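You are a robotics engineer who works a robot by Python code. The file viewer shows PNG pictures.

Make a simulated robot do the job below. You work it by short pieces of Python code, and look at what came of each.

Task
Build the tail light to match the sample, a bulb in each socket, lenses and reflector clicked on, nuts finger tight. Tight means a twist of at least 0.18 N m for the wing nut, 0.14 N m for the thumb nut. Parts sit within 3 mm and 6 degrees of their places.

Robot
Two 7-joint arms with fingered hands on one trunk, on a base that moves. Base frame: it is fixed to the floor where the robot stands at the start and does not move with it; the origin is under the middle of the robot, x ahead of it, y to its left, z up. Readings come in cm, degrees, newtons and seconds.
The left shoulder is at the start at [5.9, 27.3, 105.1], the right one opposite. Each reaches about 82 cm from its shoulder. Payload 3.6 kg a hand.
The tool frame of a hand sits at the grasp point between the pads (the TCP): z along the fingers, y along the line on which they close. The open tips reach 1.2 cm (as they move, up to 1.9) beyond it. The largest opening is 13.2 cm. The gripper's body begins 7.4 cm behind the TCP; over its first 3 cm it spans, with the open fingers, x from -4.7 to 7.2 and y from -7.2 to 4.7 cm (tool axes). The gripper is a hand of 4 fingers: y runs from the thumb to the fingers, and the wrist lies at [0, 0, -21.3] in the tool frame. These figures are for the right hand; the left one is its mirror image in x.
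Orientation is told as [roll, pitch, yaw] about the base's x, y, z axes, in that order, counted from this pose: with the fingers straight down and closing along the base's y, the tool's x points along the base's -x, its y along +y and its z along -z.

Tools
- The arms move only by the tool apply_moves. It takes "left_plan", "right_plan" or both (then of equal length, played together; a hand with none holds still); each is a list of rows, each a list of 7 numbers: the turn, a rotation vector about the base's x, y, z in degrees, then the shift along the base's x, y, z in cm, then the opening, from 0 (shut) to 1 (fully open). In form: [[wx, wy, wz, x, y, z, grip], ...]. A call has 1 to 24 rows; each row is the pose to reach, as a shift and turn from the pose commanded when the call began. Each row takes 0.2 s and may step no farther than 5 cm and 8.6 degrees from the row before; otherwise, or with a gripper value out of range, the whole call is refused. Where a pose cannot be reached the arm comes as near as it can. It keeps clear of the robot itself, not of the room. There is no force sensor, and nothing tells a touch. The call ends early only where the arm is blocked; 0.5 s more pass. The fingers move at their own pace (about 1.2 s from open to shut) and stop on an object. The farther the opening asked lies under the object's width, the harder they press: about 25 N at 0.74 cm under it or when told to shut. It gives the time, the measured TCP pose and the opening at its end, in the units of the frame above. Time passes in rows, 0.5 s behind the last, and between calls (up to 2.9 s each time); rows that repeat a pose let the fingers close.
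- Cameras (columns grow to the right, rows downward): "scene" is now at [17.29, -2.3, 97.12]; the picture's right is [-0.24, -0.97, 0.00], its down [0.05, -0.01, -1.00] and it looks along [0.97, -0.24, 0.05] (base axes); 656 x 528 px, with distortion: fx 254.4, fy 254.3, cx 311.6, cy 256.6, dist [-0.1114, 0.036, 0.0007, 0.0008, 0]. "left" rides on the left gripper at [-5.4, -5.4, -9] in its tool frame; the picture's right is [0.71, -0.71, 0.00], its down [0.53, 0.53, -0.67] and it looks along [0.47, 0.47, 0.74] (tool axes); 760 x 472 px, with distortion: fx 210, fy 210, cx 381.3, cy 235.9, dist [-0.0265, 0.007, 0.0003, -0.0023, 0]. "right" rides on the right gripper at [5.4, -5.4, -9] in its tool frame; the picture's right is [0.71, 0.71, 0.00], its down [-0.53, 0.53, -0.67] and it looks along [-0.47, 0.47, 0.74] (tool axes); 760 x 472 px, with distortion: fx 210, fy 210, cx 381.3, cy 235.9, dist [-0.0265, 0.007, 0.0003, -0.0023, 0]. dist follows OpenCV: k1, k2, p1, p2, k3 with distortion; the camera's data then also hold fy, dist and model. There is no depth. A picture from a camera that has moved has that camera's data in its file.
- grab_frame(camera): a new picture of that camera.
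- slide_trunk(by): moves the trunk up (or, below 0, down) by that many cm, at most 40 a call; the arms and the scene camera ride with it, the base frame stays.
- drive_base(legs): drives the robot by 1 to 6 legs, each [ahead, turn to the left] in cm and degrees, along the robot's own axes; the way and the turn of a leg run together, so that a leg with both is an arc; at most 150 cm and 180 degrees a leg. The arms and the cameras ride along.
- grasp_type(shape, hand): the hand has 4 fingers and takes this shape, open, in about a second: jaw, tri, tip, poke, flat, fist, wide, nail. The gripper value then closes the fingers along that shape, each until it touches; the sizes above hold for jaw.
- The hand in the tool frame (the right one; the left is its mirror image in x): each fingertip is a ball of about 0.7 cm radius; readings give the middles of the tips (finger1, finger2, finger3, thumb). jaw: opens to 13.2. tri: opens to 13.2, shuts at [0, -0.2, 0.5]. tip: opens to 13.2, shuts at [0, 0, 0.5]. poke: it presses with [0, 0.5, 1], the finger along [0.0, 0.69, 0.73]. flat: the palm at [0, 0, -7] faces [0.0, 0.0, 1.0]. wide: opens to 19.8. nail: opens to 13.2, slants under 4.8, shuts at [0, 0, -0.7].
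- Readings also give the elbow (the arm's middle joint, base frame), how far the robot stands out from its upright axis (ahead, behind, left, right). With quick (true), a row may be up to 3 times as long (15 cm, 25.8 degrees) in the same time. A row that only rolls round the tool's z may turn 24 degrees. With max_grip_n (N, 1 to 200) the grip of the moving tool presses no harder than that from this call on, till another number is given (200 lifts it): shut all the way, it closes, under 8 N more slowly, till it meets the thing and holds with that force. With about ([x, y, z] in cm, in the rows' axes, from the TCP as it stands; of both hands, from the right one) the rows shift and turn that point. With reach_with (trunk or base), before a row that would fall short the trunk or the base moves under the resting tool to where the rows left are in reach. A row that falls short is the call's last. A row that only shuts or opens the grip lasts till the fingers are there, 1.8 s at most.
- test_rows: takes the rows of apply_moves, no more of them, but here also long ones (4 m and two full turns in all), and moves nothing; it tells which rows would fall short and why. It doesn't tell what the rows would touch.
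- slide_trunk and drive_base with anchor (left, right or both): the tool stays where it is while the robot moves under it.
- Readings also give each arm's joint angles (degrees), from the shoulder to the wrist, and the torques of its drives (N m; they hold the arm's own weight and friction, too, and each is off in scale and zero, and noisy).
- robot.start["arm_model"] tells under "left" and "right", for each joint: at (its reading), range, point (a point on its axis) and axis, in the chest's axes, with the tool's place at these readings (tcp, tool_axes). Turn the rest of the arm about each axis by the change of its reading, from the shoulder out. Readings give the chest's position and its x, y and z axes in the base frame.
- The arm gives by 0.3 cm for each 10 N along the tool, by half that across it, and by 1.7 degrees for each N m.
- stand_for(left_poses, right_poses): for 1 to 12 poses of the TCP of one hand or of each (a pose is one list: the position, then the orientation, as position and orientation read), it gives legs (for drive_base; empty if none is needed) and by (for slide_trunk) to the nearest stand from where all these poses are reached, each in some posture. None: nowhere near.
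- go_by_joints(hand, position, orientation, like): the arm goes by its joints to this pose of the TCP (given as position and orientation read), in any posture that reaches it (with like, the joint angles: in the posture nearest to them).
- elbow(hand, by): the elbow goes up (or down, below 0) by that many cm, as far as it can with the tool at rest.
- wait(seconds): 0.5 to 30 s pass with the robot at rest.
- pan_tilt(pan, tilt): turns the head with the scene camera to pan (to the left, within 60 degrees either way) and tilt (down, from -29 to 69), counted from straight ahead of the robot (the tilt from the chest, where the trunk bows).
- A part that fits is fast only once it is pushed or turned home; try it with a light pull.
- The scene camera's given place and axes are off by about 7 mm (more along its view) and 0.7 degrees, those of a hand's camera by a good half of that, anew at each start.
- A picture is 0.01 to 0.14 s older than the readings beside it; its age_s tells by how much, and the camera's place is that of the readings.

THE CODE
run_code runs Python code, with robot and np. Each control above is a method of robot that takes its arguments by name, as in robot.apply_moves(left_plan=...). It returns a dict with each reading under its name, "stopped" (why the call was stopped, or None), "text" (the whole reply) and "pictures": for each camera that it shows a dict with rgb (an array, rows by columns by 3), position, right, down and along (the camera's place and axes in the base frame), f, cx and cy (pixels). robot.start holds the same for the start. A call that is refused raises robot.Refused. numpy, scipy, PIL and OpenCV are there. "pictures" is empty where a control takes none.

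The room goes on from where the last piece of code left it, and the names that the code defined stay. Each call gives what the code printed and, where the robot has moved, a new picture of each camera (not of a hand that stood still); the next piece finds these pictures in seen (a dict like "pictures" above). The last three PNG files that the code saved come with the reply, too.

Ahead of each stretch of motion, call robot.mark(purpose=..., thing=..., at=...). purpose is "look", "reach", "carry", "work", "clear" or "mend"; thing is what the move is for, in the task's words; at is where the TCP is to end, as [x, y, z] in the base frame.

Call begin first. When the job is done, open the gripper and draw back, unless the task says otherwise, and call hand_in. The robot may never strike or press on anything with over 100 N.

Request:
begin()

```text
The code runs in /workdir/runs/start0.
time_s: 0.0
left_position: [42.0, -0.4, 113.58]
left_orientation: [0.0, 0.0, 0.0]
left_opening: 13.18
left_shape: jaw
left_fingertips: [[-7.28, -0.04, 0.48], [0.01, 7.33, 0.48], [7.33, -0.03, 0.52], [-0.01, -7.22, 0.51]]
left_joint angles: [125.6, 25.5, -60.6, 62.6, -66.7, 115.2, -16.0]
left_joint torques: [11.87, 6.11, 3.51, -1.88, 0.04, -0.1, -0.07]
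left_elbow: [32.3, 23.25, 121.89]
right_position: [36.32, -31.97, 114.75]
right_orientation: [-0.1, 0.0, -0.1]
right_opening: 13.21
right_shape: jaw
right_fingertips: [[7.14, 0.03, 0.55], [-0.02, 7.21, 0.52], [-7.19, -0.03, 0.5], [-0.05, -7.26, 0.43]]
right_joint angles: [131.7, 83.2, -81.2, 98.6, -51.2, 115.2, 141.5]
right_joint torques: [7.82, -2.25, 3.93, -2.15, -0.01, -0.02, -0.02]
right_elbow: [18.57, -50.58, 122.3]
trunk travel left (down, up): [-30.0, 37.6]
robot x, y, heading: [-0.33, -0.05, -0.0]
stands out: [50.0, 25.0, 34.0, 57.4]
chest position: [2.04, 0.02, 102.34]
chest axes: [[0.9954, 0.0, -0.0963], [0.0, 1.0, 0.0], [0.0963, 0.0, 0.9954]]
head pan, tilt: [-13.7, -2.9]
at 0 s; pictures: scene, right, left
```

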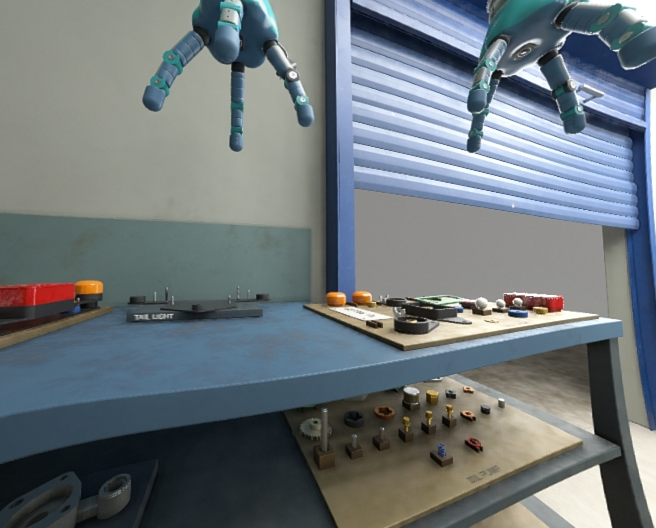

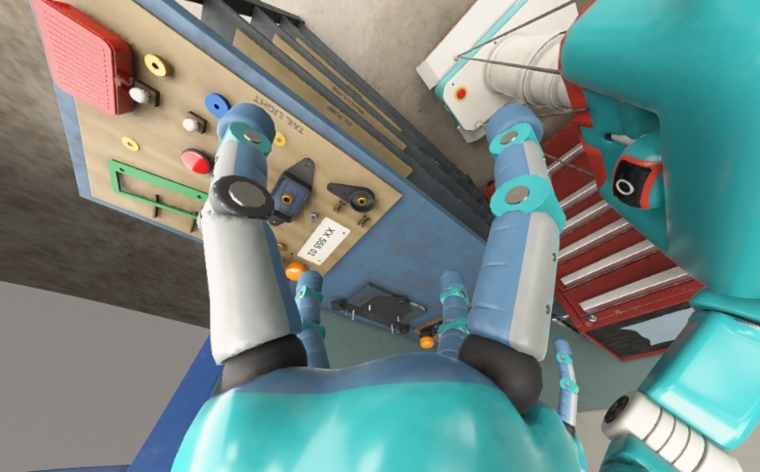

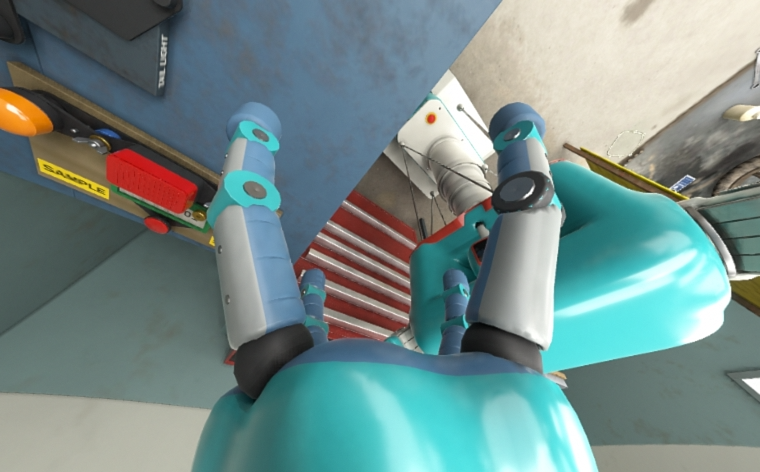

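```python
import os, json
print(robot.start.keys())
print(robot.start['text'])
print(robot.start['arm_model'])
for k,p in robot.start['pictures'].items():
    print(k,{a:(b if a!='rgb' else b.shape) for a,b in p.items()})
print(os.listdir('.'))
print([m for m in dir(robot) if not m.startswith('_')])
from PIL import Image
import cv2
def up(p,box,s=4,name='a.png'):
    im=p['rgb'] if isinstance(p,dict) else p
    x0,y0,x1,y1=box
    c=Image.fromarray(im[y0:y1,x0:x1]).resize(((x1-x0)*s,(y1-y0)*s),Image.LANCZOS)
    c.save(name)
P0=robot.start['pictures']
up(P0['right'],(20,0,460,360),3,'a.png')
up(P0['left'],(0,0,300,280),4,'b.png')
up(P0['scene'],(0,250,656,400),2,'c.png')
```

```text
dict_keys(['stopped', 'text', 'time_s', 'left_position', 'left_orientation', 'left_opening', 'left_shape', 'left_fingertips', 'left_joint angles', 'left_joint torques', 'left_elbow', 'right_position', 'right_orientation', 'right_opening', 'right_shape', 'right_fingertips', 'right_joint angles', 'right_joint torques', 'right_elbow', 'trunk travel left (down, up)', 'robot x, y, heading', 'stands out', 'chest position', 'chest axes', 'head pan, tilt', 'pictures', 'arm_model'])
time_s: 0.0
left_position: [42.0, -0.4, 113.58]
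left_orientation: [0.0, 0.0, 0.0]
left_opening: 13.18
left_shape: jaw
left_fingertips: [[-7.28, -0.04, 0.48], [0.01, 7.33, 0.48], [7.33, -0.03, 0.52], [-0.01, -7.22, 0.51]]
left_joint angles: [125.6, 25.5, -60.6, 62.6, -66.7, 115.2, -16.0]
left_joint torques: [11.87, 6.11, 3.51, -1.88, 0.04, -0.1, -0.07]
left_elbow: [32.3, 23.25, 121.89]
right_position: [36.32, -31.97, 114.75]
right_orientation: [-0.1, 0.0, -0.1]
right_opening: 13.21
right_shape: jaw
right_fingertips: [[7.14, 0.03, 0.55], [-0.02, 7.21, 0.52], [-7.19, -0.03, 0.5], [-0.05, -7.26, 0.43]]
right_joint angles: [131.7, 83.2, -81.2, 98.6, -51.2, 115.2, 141.5]
right_joint torques: [7.82, -2.25, 3.93, -2.15, -0.01, -0.02, -0.02]
right_elbow: [18.57, -50.58, 122.3]
trunk travel left (down, up): [-30.0, 37.6]
robot x, y, heading: [-0.33, -0.05, -0.0]
stands out: [50.0, 25.0, 34.0, 57.4]
chest position: [2.04, 0.02, 102.34]
chest axes: [[0.9954, 0.0, -0.0963], [0.0, 1.0, 0.0], [0.0963, 0.0, 0.9954]]
head pan, tilt: [-13.7, -2.9]
{'left': {'at': [125.6, 25.47, -60.56, 62.56, -66.75, 115.21, -15.98], 'range': [[-66.0, 170.0], [-23.0, 147.0], [-147.0, 147.0], [2.0, 144.0], [-164.0, 164.0], [-115.0, 115.0], [-172.0, 172.0]], 'point': [[1.89, 21.46, 0.14], [3.53, 27.33, 3.18], [11.05, 27.02, 8.74], [28.08, 23.5, 22.28], [32.31, 16.7, 27.68], [36.37, -0.34, 36.45], [36.9, -0.34, 30.98]], 'axis': [[0.0003, -0.9554, -0.2955], [-0.5828, -0.2403, 0.7763], [-0.8041, 0.0326, -0.5936], [0.5652, -0.2676, -0.7803], [-0.207, 0.8697, -0.4481], [0.9568, 0.2755, 0.0927], [-0.0965, 0.0001, 0.9953]], 'slides': [False, False, False, False, False, False, False], 'tcp': [38.42, -0.34, 15.26], 'tool_axes': [[-0.9953, -0.0002, -0.0965], [-0.0001, 1.0, -0.0001], [0.0965, -0.0001, -0.9953]]}, 'right': {'at': [131.7, 83.2, -81.21, 98.62, -51.17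, 115.23, 141.5], 'range': [[-66.0, 170.0], [-23.0, 147.0], [-147.0, 147.0], [2.0, 144.0], [-164.0, 164.0], [-115.0, 115.0], [-172.0, 172.0]], 'point': [[1.89, -21.45, 0.14], [3.39, -27.27, 3.34], [6.23, -34.69, 8.29], [14.51, -50.27, 21.48], [20.43, -45.78, 27.67], [30.62, -31.93, 37.05], [31.15, -31.93, 31.57]], 'axis': [[-0.0003, -0.9553, 0.2956], [0.6659, -0.2207, -0.7127], [0.303, -0.7929, 0.5286], [-0.7622, 0.1313, 0.6339], [0.5201, 0.7072, 0.4789], [-0.7782, 0.6235, -0.0756], [0.0968, 0.0001, -0.9953]], 'slides': [False, False, False, False, False, False, False], 'tcp': [32.68, -31.93, 15.86], 'tool_axes': [[-0.9953, 0.0012, -0.0968], [0.0012, 1.0, 0.0002], [0.0968, 0.0001, -0.9953]]}}
scene {'position': array([17.29, -2.3 , 97.12]), 'right': array([-2.370e-01, -9.715e-01,  2.000e-04]), 'down': array([ 0.0479, -0.0119, -0.9988]), 'along': array([ 0.9703, -0.2367,  0.0493]), 'f': 254.4, 'cx': 311.6, 'cy': 256.6, 'fy': 254.3, 'dist': array([-0.1114,  0.036 ,  0.0007,  0.0008,  0.    ]), 'model': 'radial', 'age_s': 0.045, 'rgb': (528, 656, 3)}
right {'position': array([ 30.84, -37.45, 123.85]), 'right': array([-0.7063,  0.7079,  0.0012]), 'down': array([0.5271, 0.5248, 0.6684]), 'along': array([ 0.4726,  0.4728, -0.7438]), 'f': 210.0, 'cx': 381.3, 'cy': 235.9, 'fy': 210.0, 'dist': array([-0.0265,  0.007 ,  0.0003, -0.0023,  0.    ]), 'model': 'radial', 'age_s': 0.036, 'rgb': (472, 760, 3)}
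left {'position': array([ 47.26,  -5.77, 122.72]), 'right': array([-0.7069, -0.7073,  0.0008]), 'down': array([-0.5258,  0.5263,  0.6683]), 'along': array([-0.4731,  0.472 , -0.7439]), 'f': 210.0, 'cx': 381.3, 'cy': 235.9, 'fy': 210.0, 'dist': array([-0.0265,  0.007 ,  0.0003, -0.0023,  0.    ]), 'model': 'radial', 'age_s': 0.051, 'rgb': (472, 760, 3)}
['now.json', '.link', '.new', '.mark', '.shown', 'printed.txt', 'pics']
['Refused', 'start']
at 0 s; pictures: a.png, b.png, c.png
```

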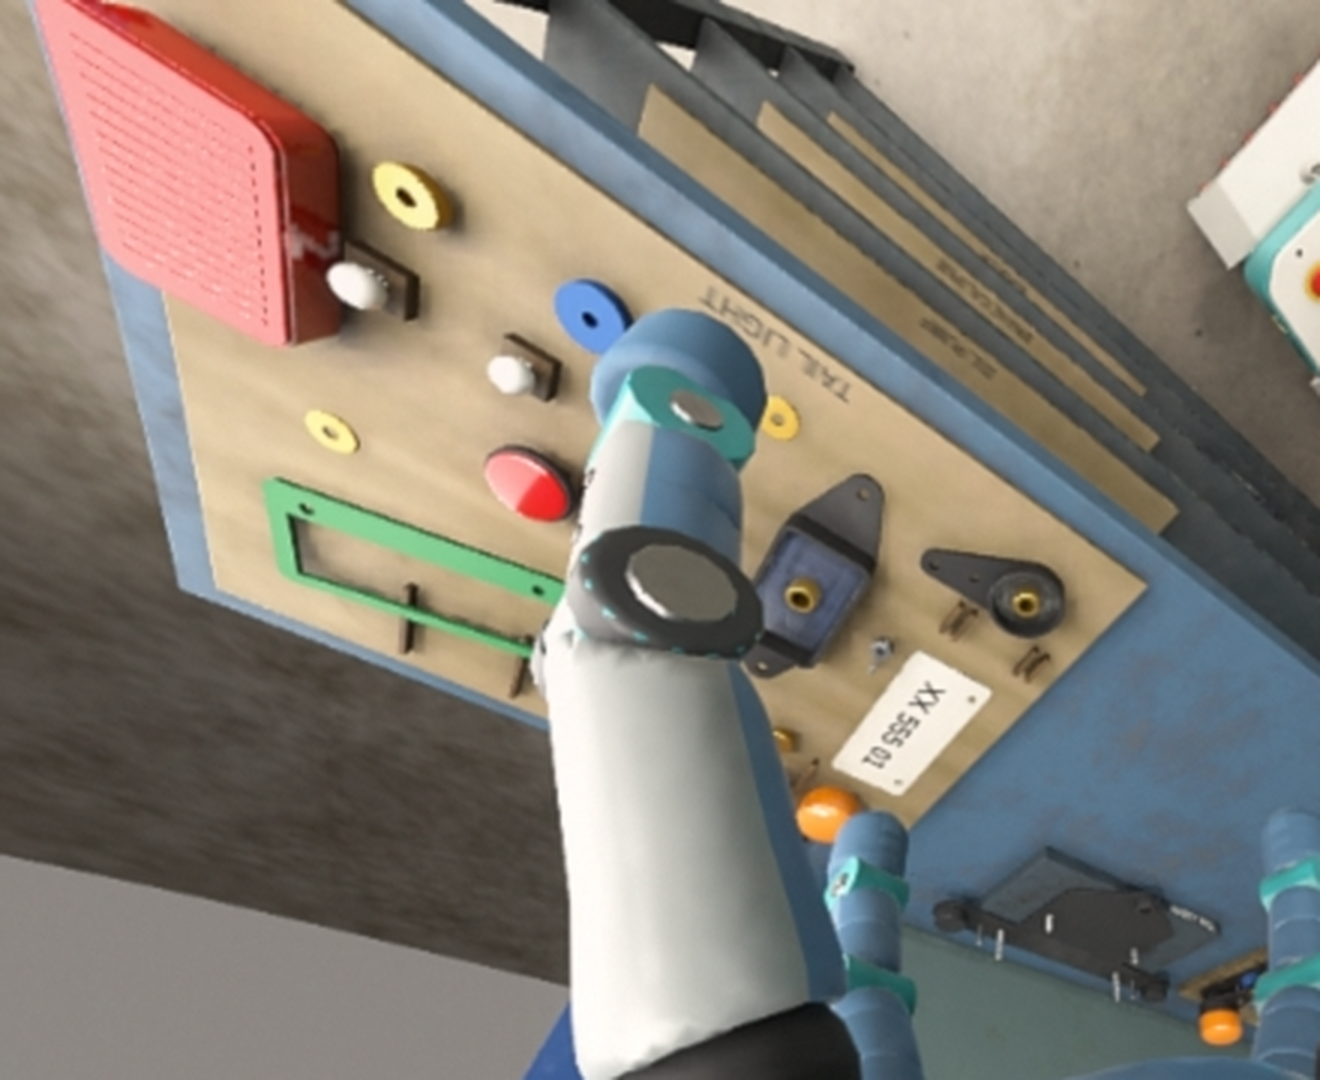

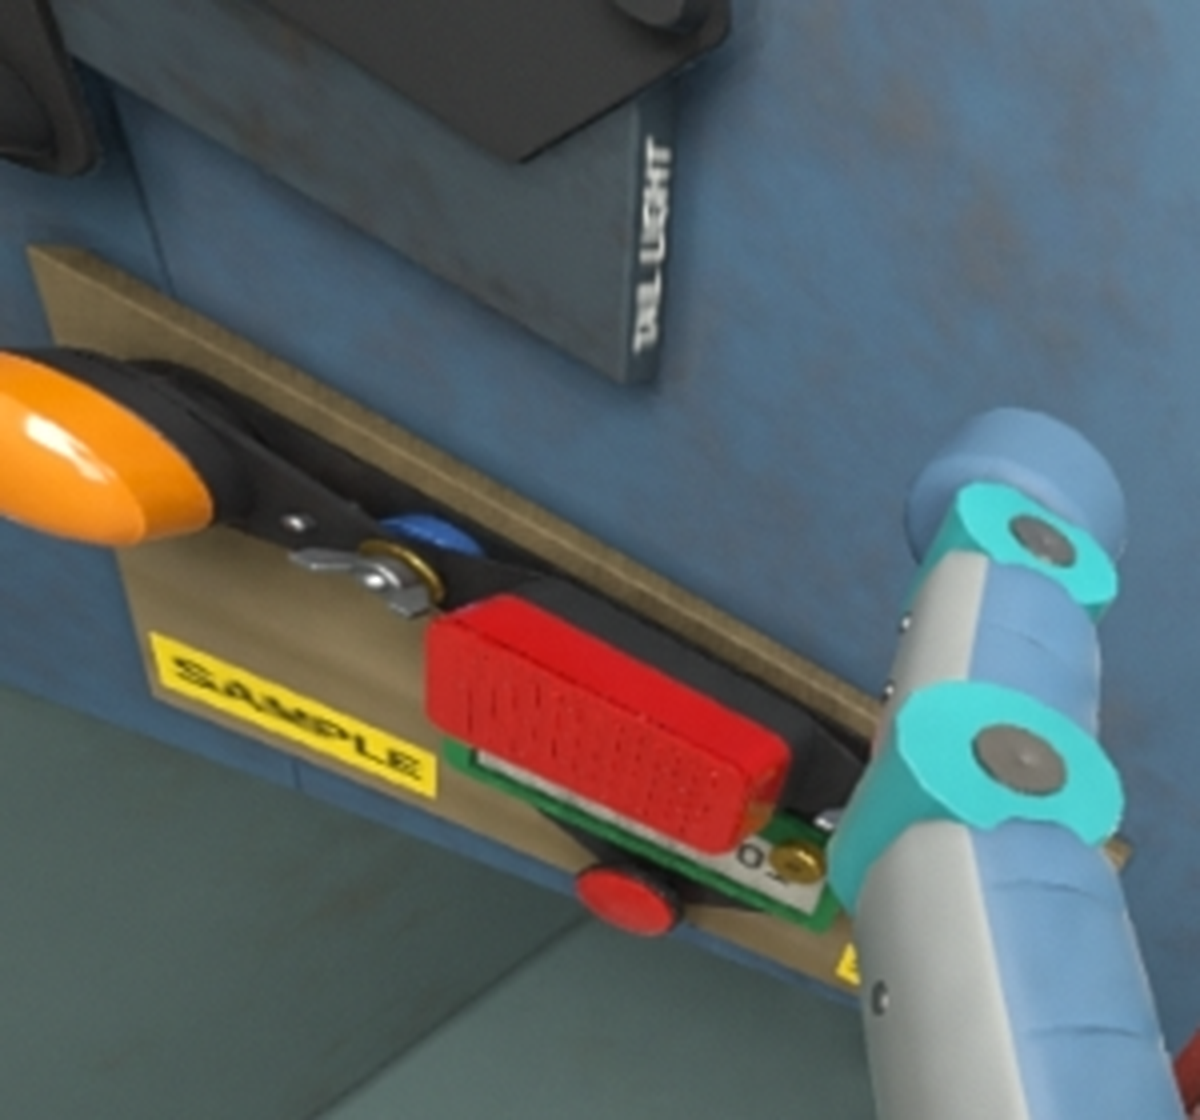

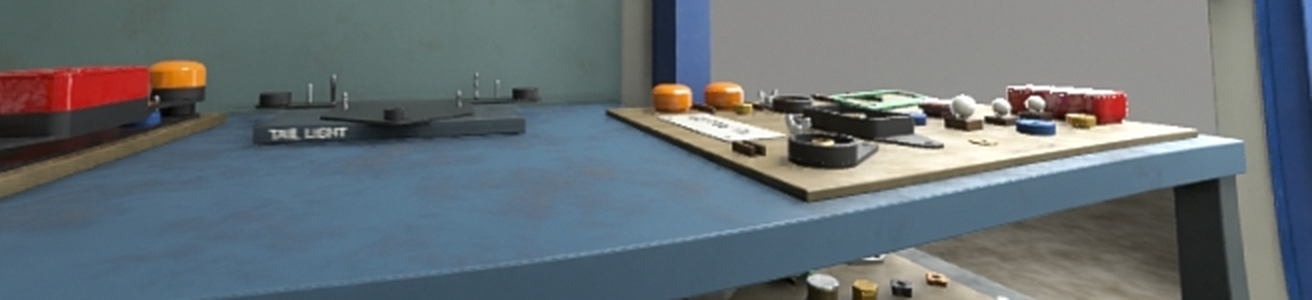

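```python
from scipy.spatial.transform import Rotation as Rot
def Kmat(p): return np.array([[p['f'],0,p['cx']],[0,p.get('fy',p['f']),p['cy']],[0,0,1.]])
def Rcam(p):
    R=np.array([p['right'],p['down'],p['along']],float)
    u,_,vt=np.linalg.svd(R); return u@vt
def ray(p,uv):
    uv=np.array(uv,float).reshape(-1,1,2)
    n=cv2.undistortPointsIter(uv,Kmat(p),np.array(p['dist'],float),None,None,(cv2.TERM_CRITERIA_COUNT|cv2.TERM_CRITERIA_EPS,100,1e-10)).reshape(-1,2)
    d=np.c_[n,np.ones(len(n))]@Rcam(p)
    return d/np.linalg.norm(d,axis=1,keepdims=True)
def onz(p,uv,z):
    d=ray(p,uv); o=np.array(p['position'],float)
    r=o+d*((z-o[2])/d[:,2])[:,None]
    return r[0] if np.array(uv).ndim==1 else r
def proj(p,X):
    X=np.array(X,float); one=X.ndim==1
    c=(X.reshape(-1,3)-p['position'])@Rcam(p).T
    uv,_=cv2.projectPoints(c,np.zeros(3),np.zeros(3),Kmat(p),np.array(p['dist'],float))
    uv=uv.reshape(-1,2)
    return uv[0] if one else uv
def tri(obs):
    A=np.zeros((3,3));b=np.zeros(3)
    for p,uv in obs:
        d=ray(p,uv)[0];M=np.eye(3)-np.outer(d,d);A+=M;b+=M@p['position']
    X=np.linalg.solve(A,b)
    return X,[np.round(proj(p,X)-uv,1) for p,uv in obs]
np.set_printoptions(precision=2,suppress=True,linewidth=160)
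print(tri([(P0['scene'],(403,347)),(P0['right'],(20+1146/3,585/3))]))
print(tri([(P0['scene'],(598,315)),(P0['right'],(20+1146/3,585/3))]))
robot.mark(purpose='look',thing='sample, fixture and parts',at=[36.3,-32,139])
r=robot.slide_trunk(by=25)
print(r['text'])
r=robot.pan_tilt(pan=0,tilt=35)
print(r['text'])
```

```text
(array([ 43.09, -19.46,  88.1 ]), [array([-0.1, -0.1]), array([-0. , -0.1])])
(array([ 34.74, -26.69,  96.05]), [array([-80.2, -35.2]), array([ 15.8, -41.4])])
time_s: 3.7
left_position: [42.0, -0.35, 138.43]
left_orientation: [0.0, 0.1, 0.1]
left_opening: 13.18
left_shape: jaw
left_fingertips: [[-7.28, -0.04, 0.48], [0.01, 7.33, 0.48], [7.33, -0.03, 0.52], [-0.01, -7.22, 0.51]]
left_joint angles: [120.9, 22.5, -61.5, 56.6, -68.4, 115.3, -21.1]
left_joint torques: [12.42, 6.99, 3.6, -1.51, 0.0, -0.18, -0.03]
left_elbow: [30.23, 22.84, 146.92]
right_position: [36.32, -32.09, 139.72]
right_orientation: [0.1, 0.2, -0.2]
right_opening: 13.21
right_shape: jaw
right_fingertips: [[7.14, 0.03, 0.55], [-0.02, 7.21, 0.52], [-7.19, -0.03, 0.5], [-0.05, -7.26, 0.43]]
right_joint angles: [123.0, 79.5, -79.0, 94.7, -53.3, 115.2, 139.3]
right_joint torques: [9.14, -1.95, 4.27, -2.2, 0.06, 0.07, -0.05]
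right_elbow: [17.65, -49.72, 147.28]
trunk travel left (down, up): [-55.0, 12.6]
robot x, y, heading: [-0.33, -0.05, -0.0]
stands out: [50.0, 25.0, 34.2, 56.7]
chest position: [0.18, -0.03, 127.19]
chest axes: [[1.0, 0.0, -0.0054], [0.0, 1.0, 0.0002], [0.0054, -0.0002, 1.0]]
head pan, tilt: [-13.7, -2.9]
time_s: 5.1
left_position: [41.9, -0.31, 138.5]
left_orientation: [0.0, 0.0, 0.1]
left_opening: 13.18
left_shape: jaw
left_fingertips: [[-7.28, -0.04, 0.48], [0.01, 7.33, 0.48], [7.33, -0.03, 0.52], [-0.01, -7.22, 0.51]]
left_joint angles: [121.0, 22.5, -61.5, 56.5, -68.4, 115.3, -21.1]
left_joint torques: [12.07, 6.5, 3.36, -1.76, 0.06, -0.1, -0.07]
left_elbow: [30.23, 22.84, 146.92]
right_position: [36.24, -31.95, 139.65]
right_orientation: [0.1, 0.2, -0.2]
right_opening: 13.21
right_shape: jaw
right_fingertips: [[7.14, 0.03, 0.55], [-0.02, 7.21, 0.52], [-7.19, -0.03, 0.5], [-0.05, -7.26, 0.43]]
right_joint angles: [123.1, 79.5, -79.0, 94.6, -53.3, 115.2, 139.3]
right_joint torques: [8.62, -1.39, 4.13, -2.02, 0.02, -0.01, -0.03]
right_elbow: [17.65, -49.72, 147.28]
trunk travel left (down, up): [-55.0, 12.6]
robot x, y, heading: [-0.33, -0.05, -0.0]
stands out: [50.0, 25.0, 34.2, 56.7]
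chest position: [0.15, -0.02, 127.2]
chest axes: [[1.0, 0.0, -0.0051], [0.0, 1.0, 0.0], [0.0051, 0.0, 1.0]]
head pan, tilt: [0.1, 35.0]
at 5 s; pictures: scene, right, left
```

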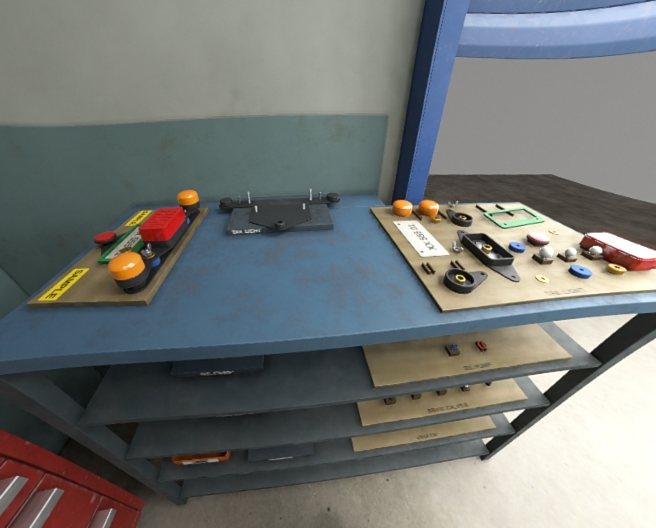

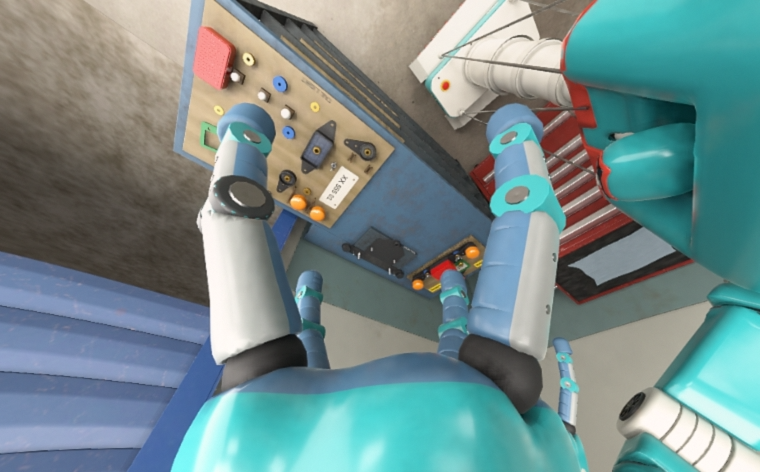

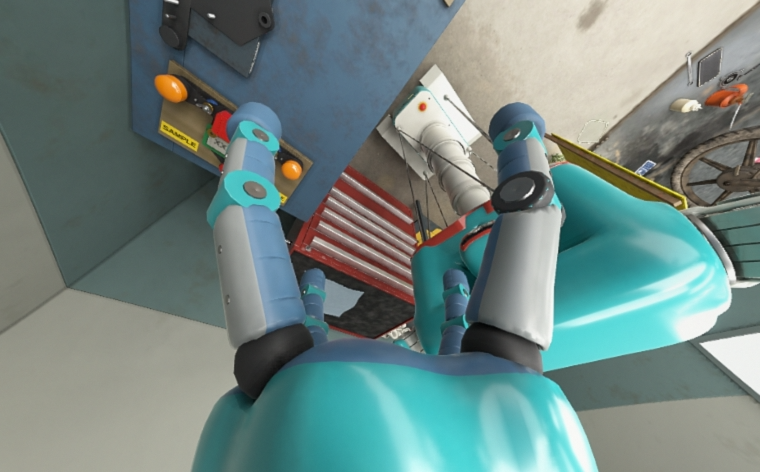

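```python
P1=dict(seen)
for k,p in P1.items(): print(k,p['position'],p['along'])
up(P1['scene'],(20,170,230,320),6,'a.png')
up(P1['scene'],(200,170,360,250),8,'b.png')
up(P1['scene'],(360,180,656,320),5,'c.png')
```

```text
scene [ 17.09   0.01 116.03] [ 0.82  0.   -0.57]
right [ 30.85 -37.39 148.83] [ 0.47  0.47 -0.74]
left [ 47.33  -5.62 147.64] [-0.47  0.47 -0.74]
at 5 s; pictures: a.png, b.png, c.png
```

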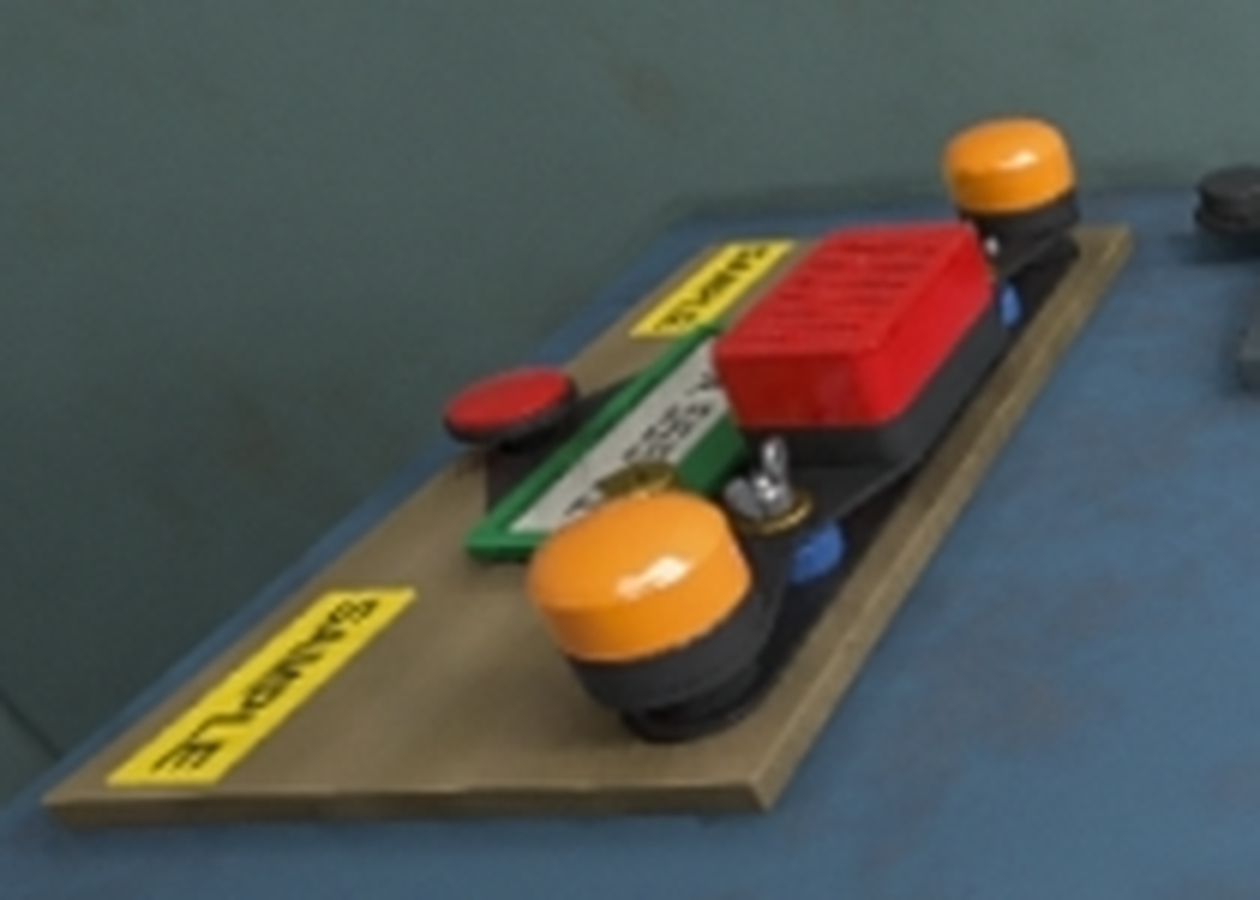

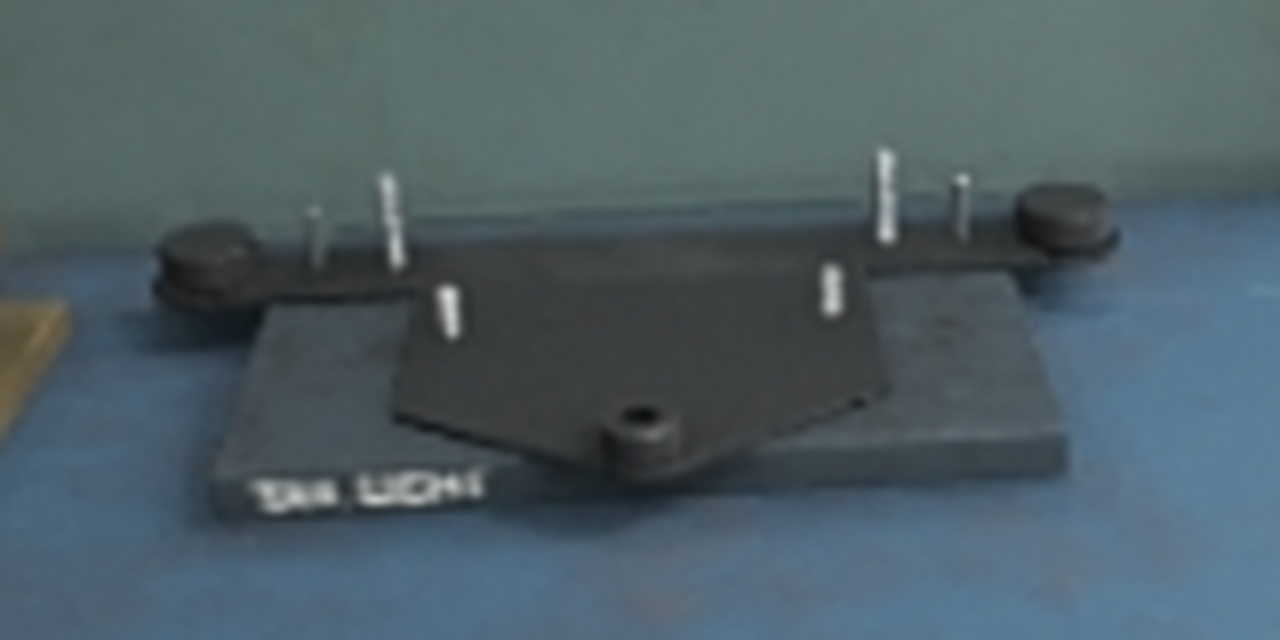

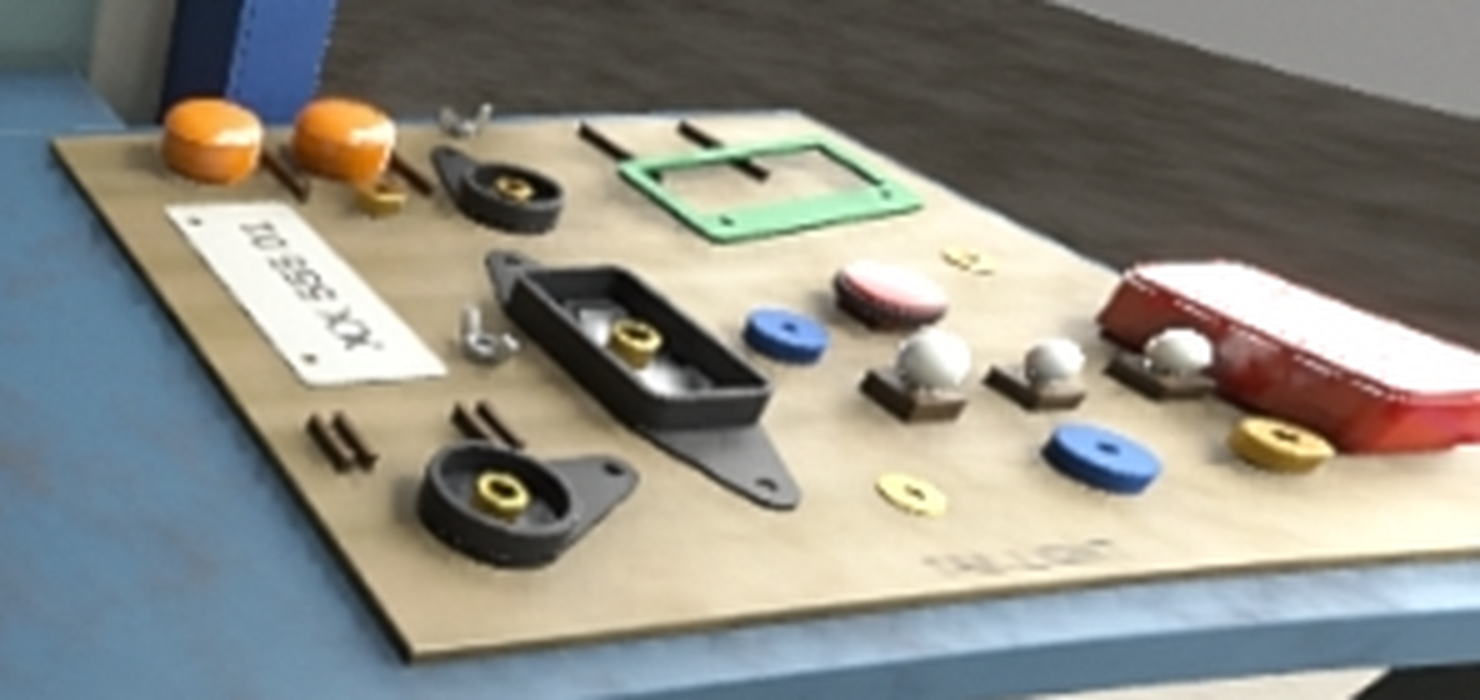

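```python
up(P1['right'],(170,10,410,240),5,'a.png')
up(P1['left'],(130,0,330,220),6,'b.png')
up(P1['right'],(330,210,500,310),7,'c.png')
```

```text
at 5 s; pictures: a.png, b.png, c.png
```

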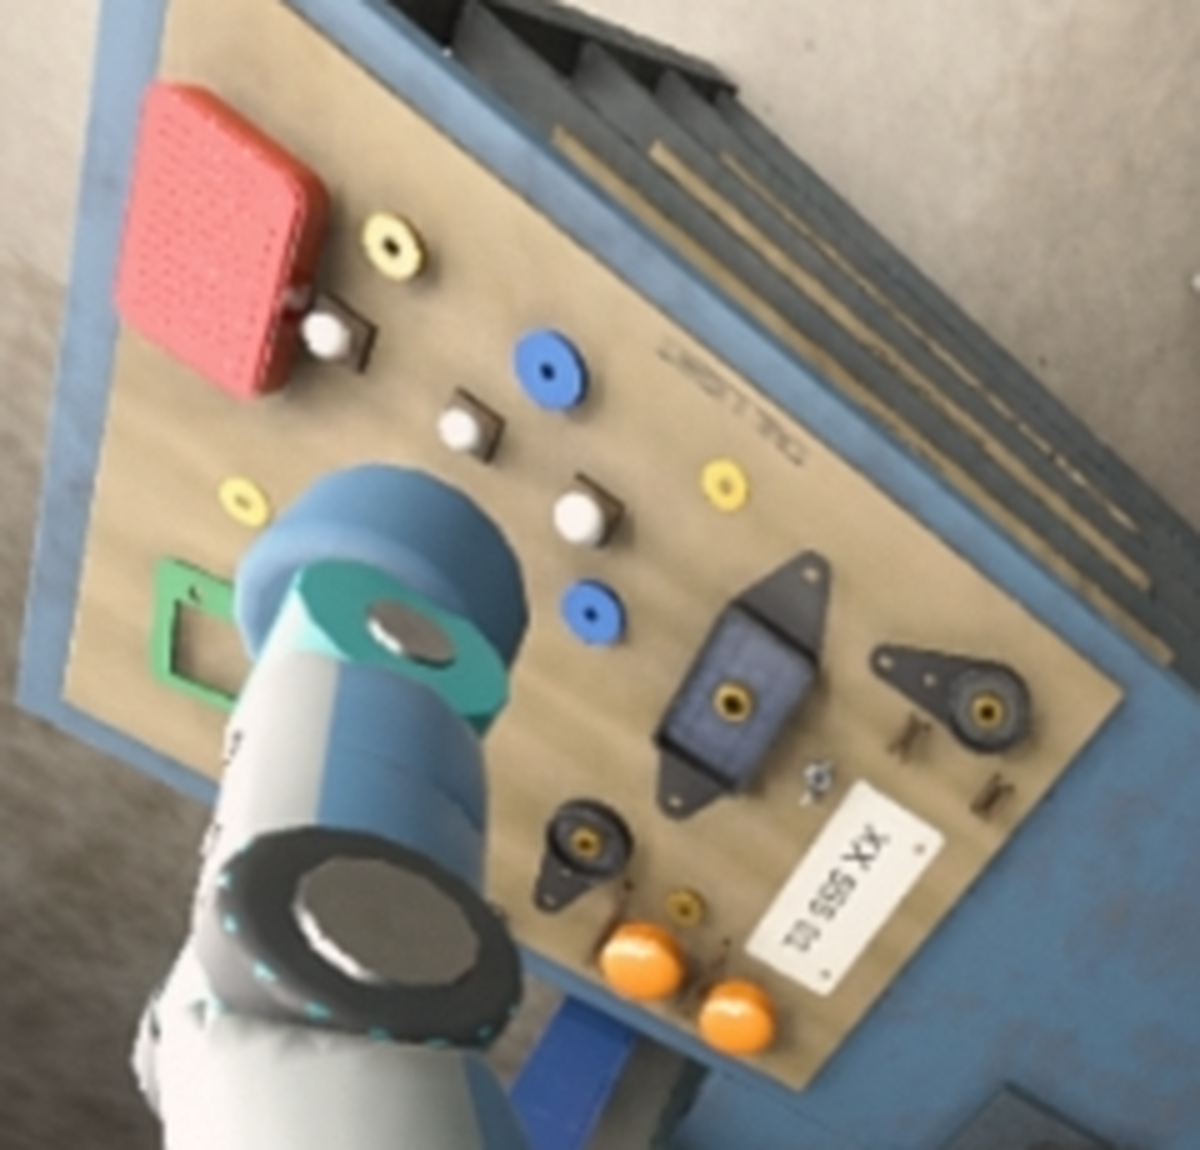

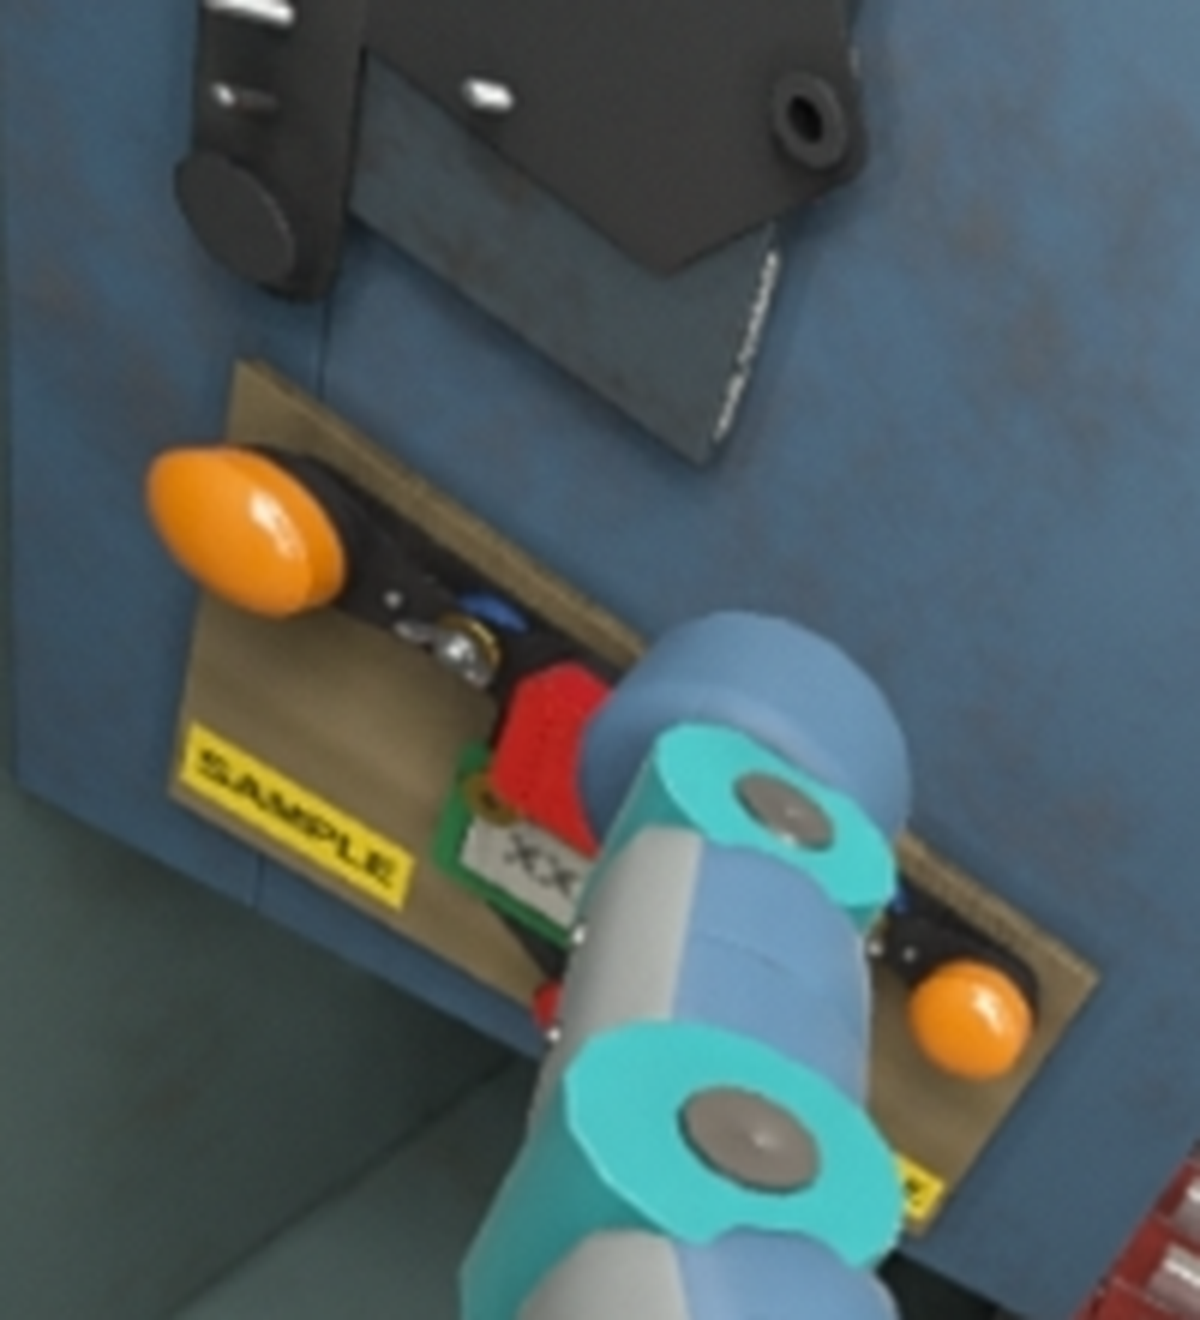

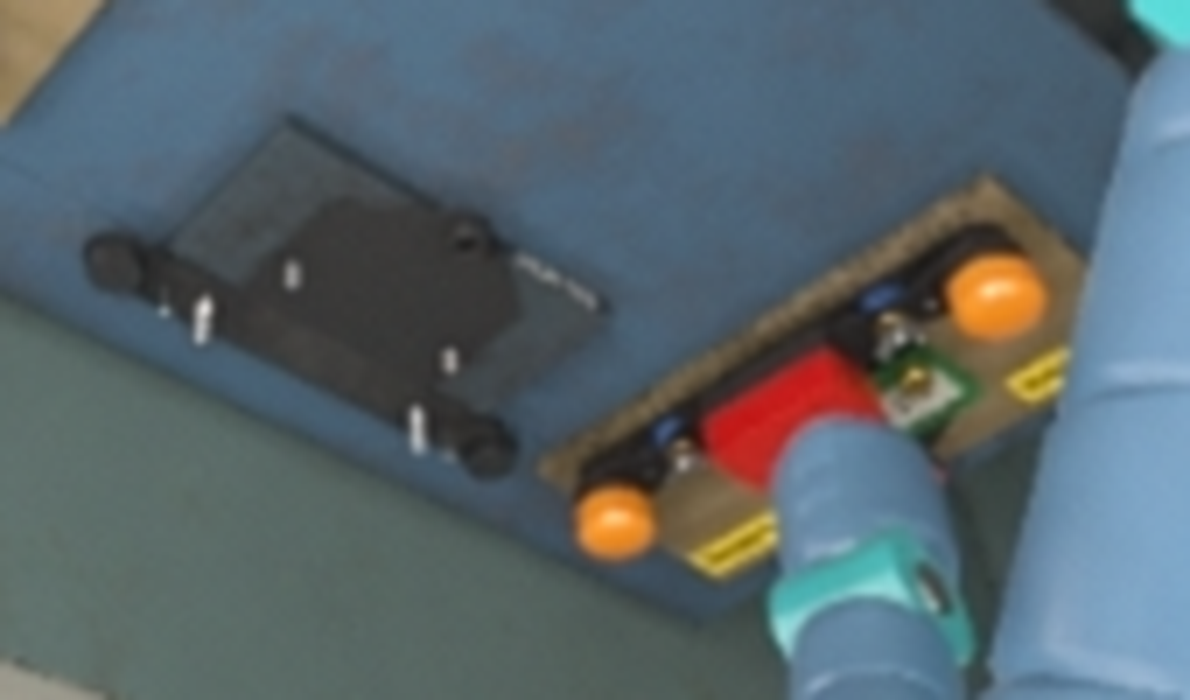

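```python
import time
from PIL import ImageDraw
def ortho(p,xr,yr,z,s=20,name=None,grid=5,ret=False):
    # top view: up = +x, left = +y
    xs=np.arange(xr[1],xr[0],-1/s); ys=np.arange(yr[1],yr[0],-1/s)
    X,Y=np.meshgrid(xs,ys,indexing='ij')
    Pn=np.c_[X.ravel(),Y.ravel(),np.full(X.size,z)]
    c=(Pn-p['position'])@Rcam(p).T
    x=c[:,0]/c[:,2];y=c[:,1]/c[:,2];r2=x*x+y*y
    k1,k2,p1,p2,_=p['dist']
    f=1+k1*r2+k2*r2*r2
    u=p['f']*(x*f+2*p1*x*y+p2*(r2+2*x*x))+p['cx']; v=p.get('fy',p['f'])*(y*f+p1*(r2+2*y*y)+2*p2*x*y)+p['cy']
    bad=(c[:,2]<0.5)|(r2>9); u[bad]=-10;v[bad]=-10
    im=cv2.remap(p['rgb'],u.reshape(X.shape).astype(np.float32),v.reshape(X.shape).astype(np.float32),cv2.INTER_CUBIC)
    if ret: return im
    I=Image.fromarray(im);d=ImageDraw.Draw(I)
    if grid:
        for gx in np.arange(np.ceil(xr[0]/grid)*grid,xr[1]+1e-6,grid):
            yy=(xr[1]-gx)*s; d.line([(0,yy),(10,yy)],fill=(255,255,0)); d.text((12,yy-5),'%g'%gx,fill=(255,255,0))
            for gy in np.arange(np.ceil(yr[0]/grid)*grid,yr[1]+1e-6,grid):
                xx=(yr[1]-gy)*s; d.line([(xx-3,yy),(xx+3,yy)],fill=(0,255,255)); d.line([(xx,yy-3),(xx,yy+3)],fill=(0,255,255))
        for gy in np.arange(np.ceil(yr[0]/grid)*grid,yr[1]+1e-6,grid):
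            xx=(yr[1]-gy)*s; d.line([(xx,0),(xx,10)],fill=(255,255,0)); d.text((xx-8,12),'%g'%gy,fill=(255,255,0))
    if name: I.save(name)
    return I
S=P1['scene'];Rr=P1['right'];Ll=P1['left']
def s_b(u,v): return (200+u/8-.5,170+v/8-.5)
def r_c(u,v): return (330+u/7-.5,210+v/7-.5)
def l_b(u,v): return (130+u/6-.5,v/6-.5)
print('hole',tri([(S,s_b(640,414)),(Rr,r_c(466,238)),(Ll,l_b(805,118))]))
print('blockcorner',tri([(S,s_b(212,478)),(Rr,r_c(606,320)),(Ll,l_b(705,462))]))
print('longL top',tri([(S,s_b(386,175)),(Rr,r_c(418,448)),(Ll,l_b(212,0))]))
print('longR top',tri([(S,s_b(884,150)),(Rr,r_c(201,340))]))
print('padL',tri([(S,s_b(207,240)),(Rr,r_c(485,452)),(Ll,l_b(235,220))]))
ortho(P0['right'],(40,90),(-75,-15),88.1,20,'a.png')
ortho(Rr,(40,90),(-75,-15),88.1,20,'b.png')
ortho(S,(35,95),(-75,50),88.1,12,'c.png')
```

```text
hole (array([66.57,  6.9 , 90.51]), [array([0.7, 0.9]), array([0.7, 0.5]), array([-0.7, -1.6])])
blockcorner (array([65.81, 18.75, 89.15]), [array([1. , 0.3]), array([ 1. , -0.1]), array([-1.6, -1.3])])
longL top (array([79.2 , 16.33, 92.71]), [array([0.5, 0.6]), array([0.9, 0.2]), array([-2.1, -2.9])])
longR top (array([81.45,  0.38, 92.62]), [array([0.5, 0.5]), array([0.2, 0.5])])
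padL (array([78.83, 22.36, 90.49]), [array([1. , 1.5]), array([1. , 1.2]), array([-0.6, -2.3])])
at 5 s; pictures: a.png, b.png, c.png
```

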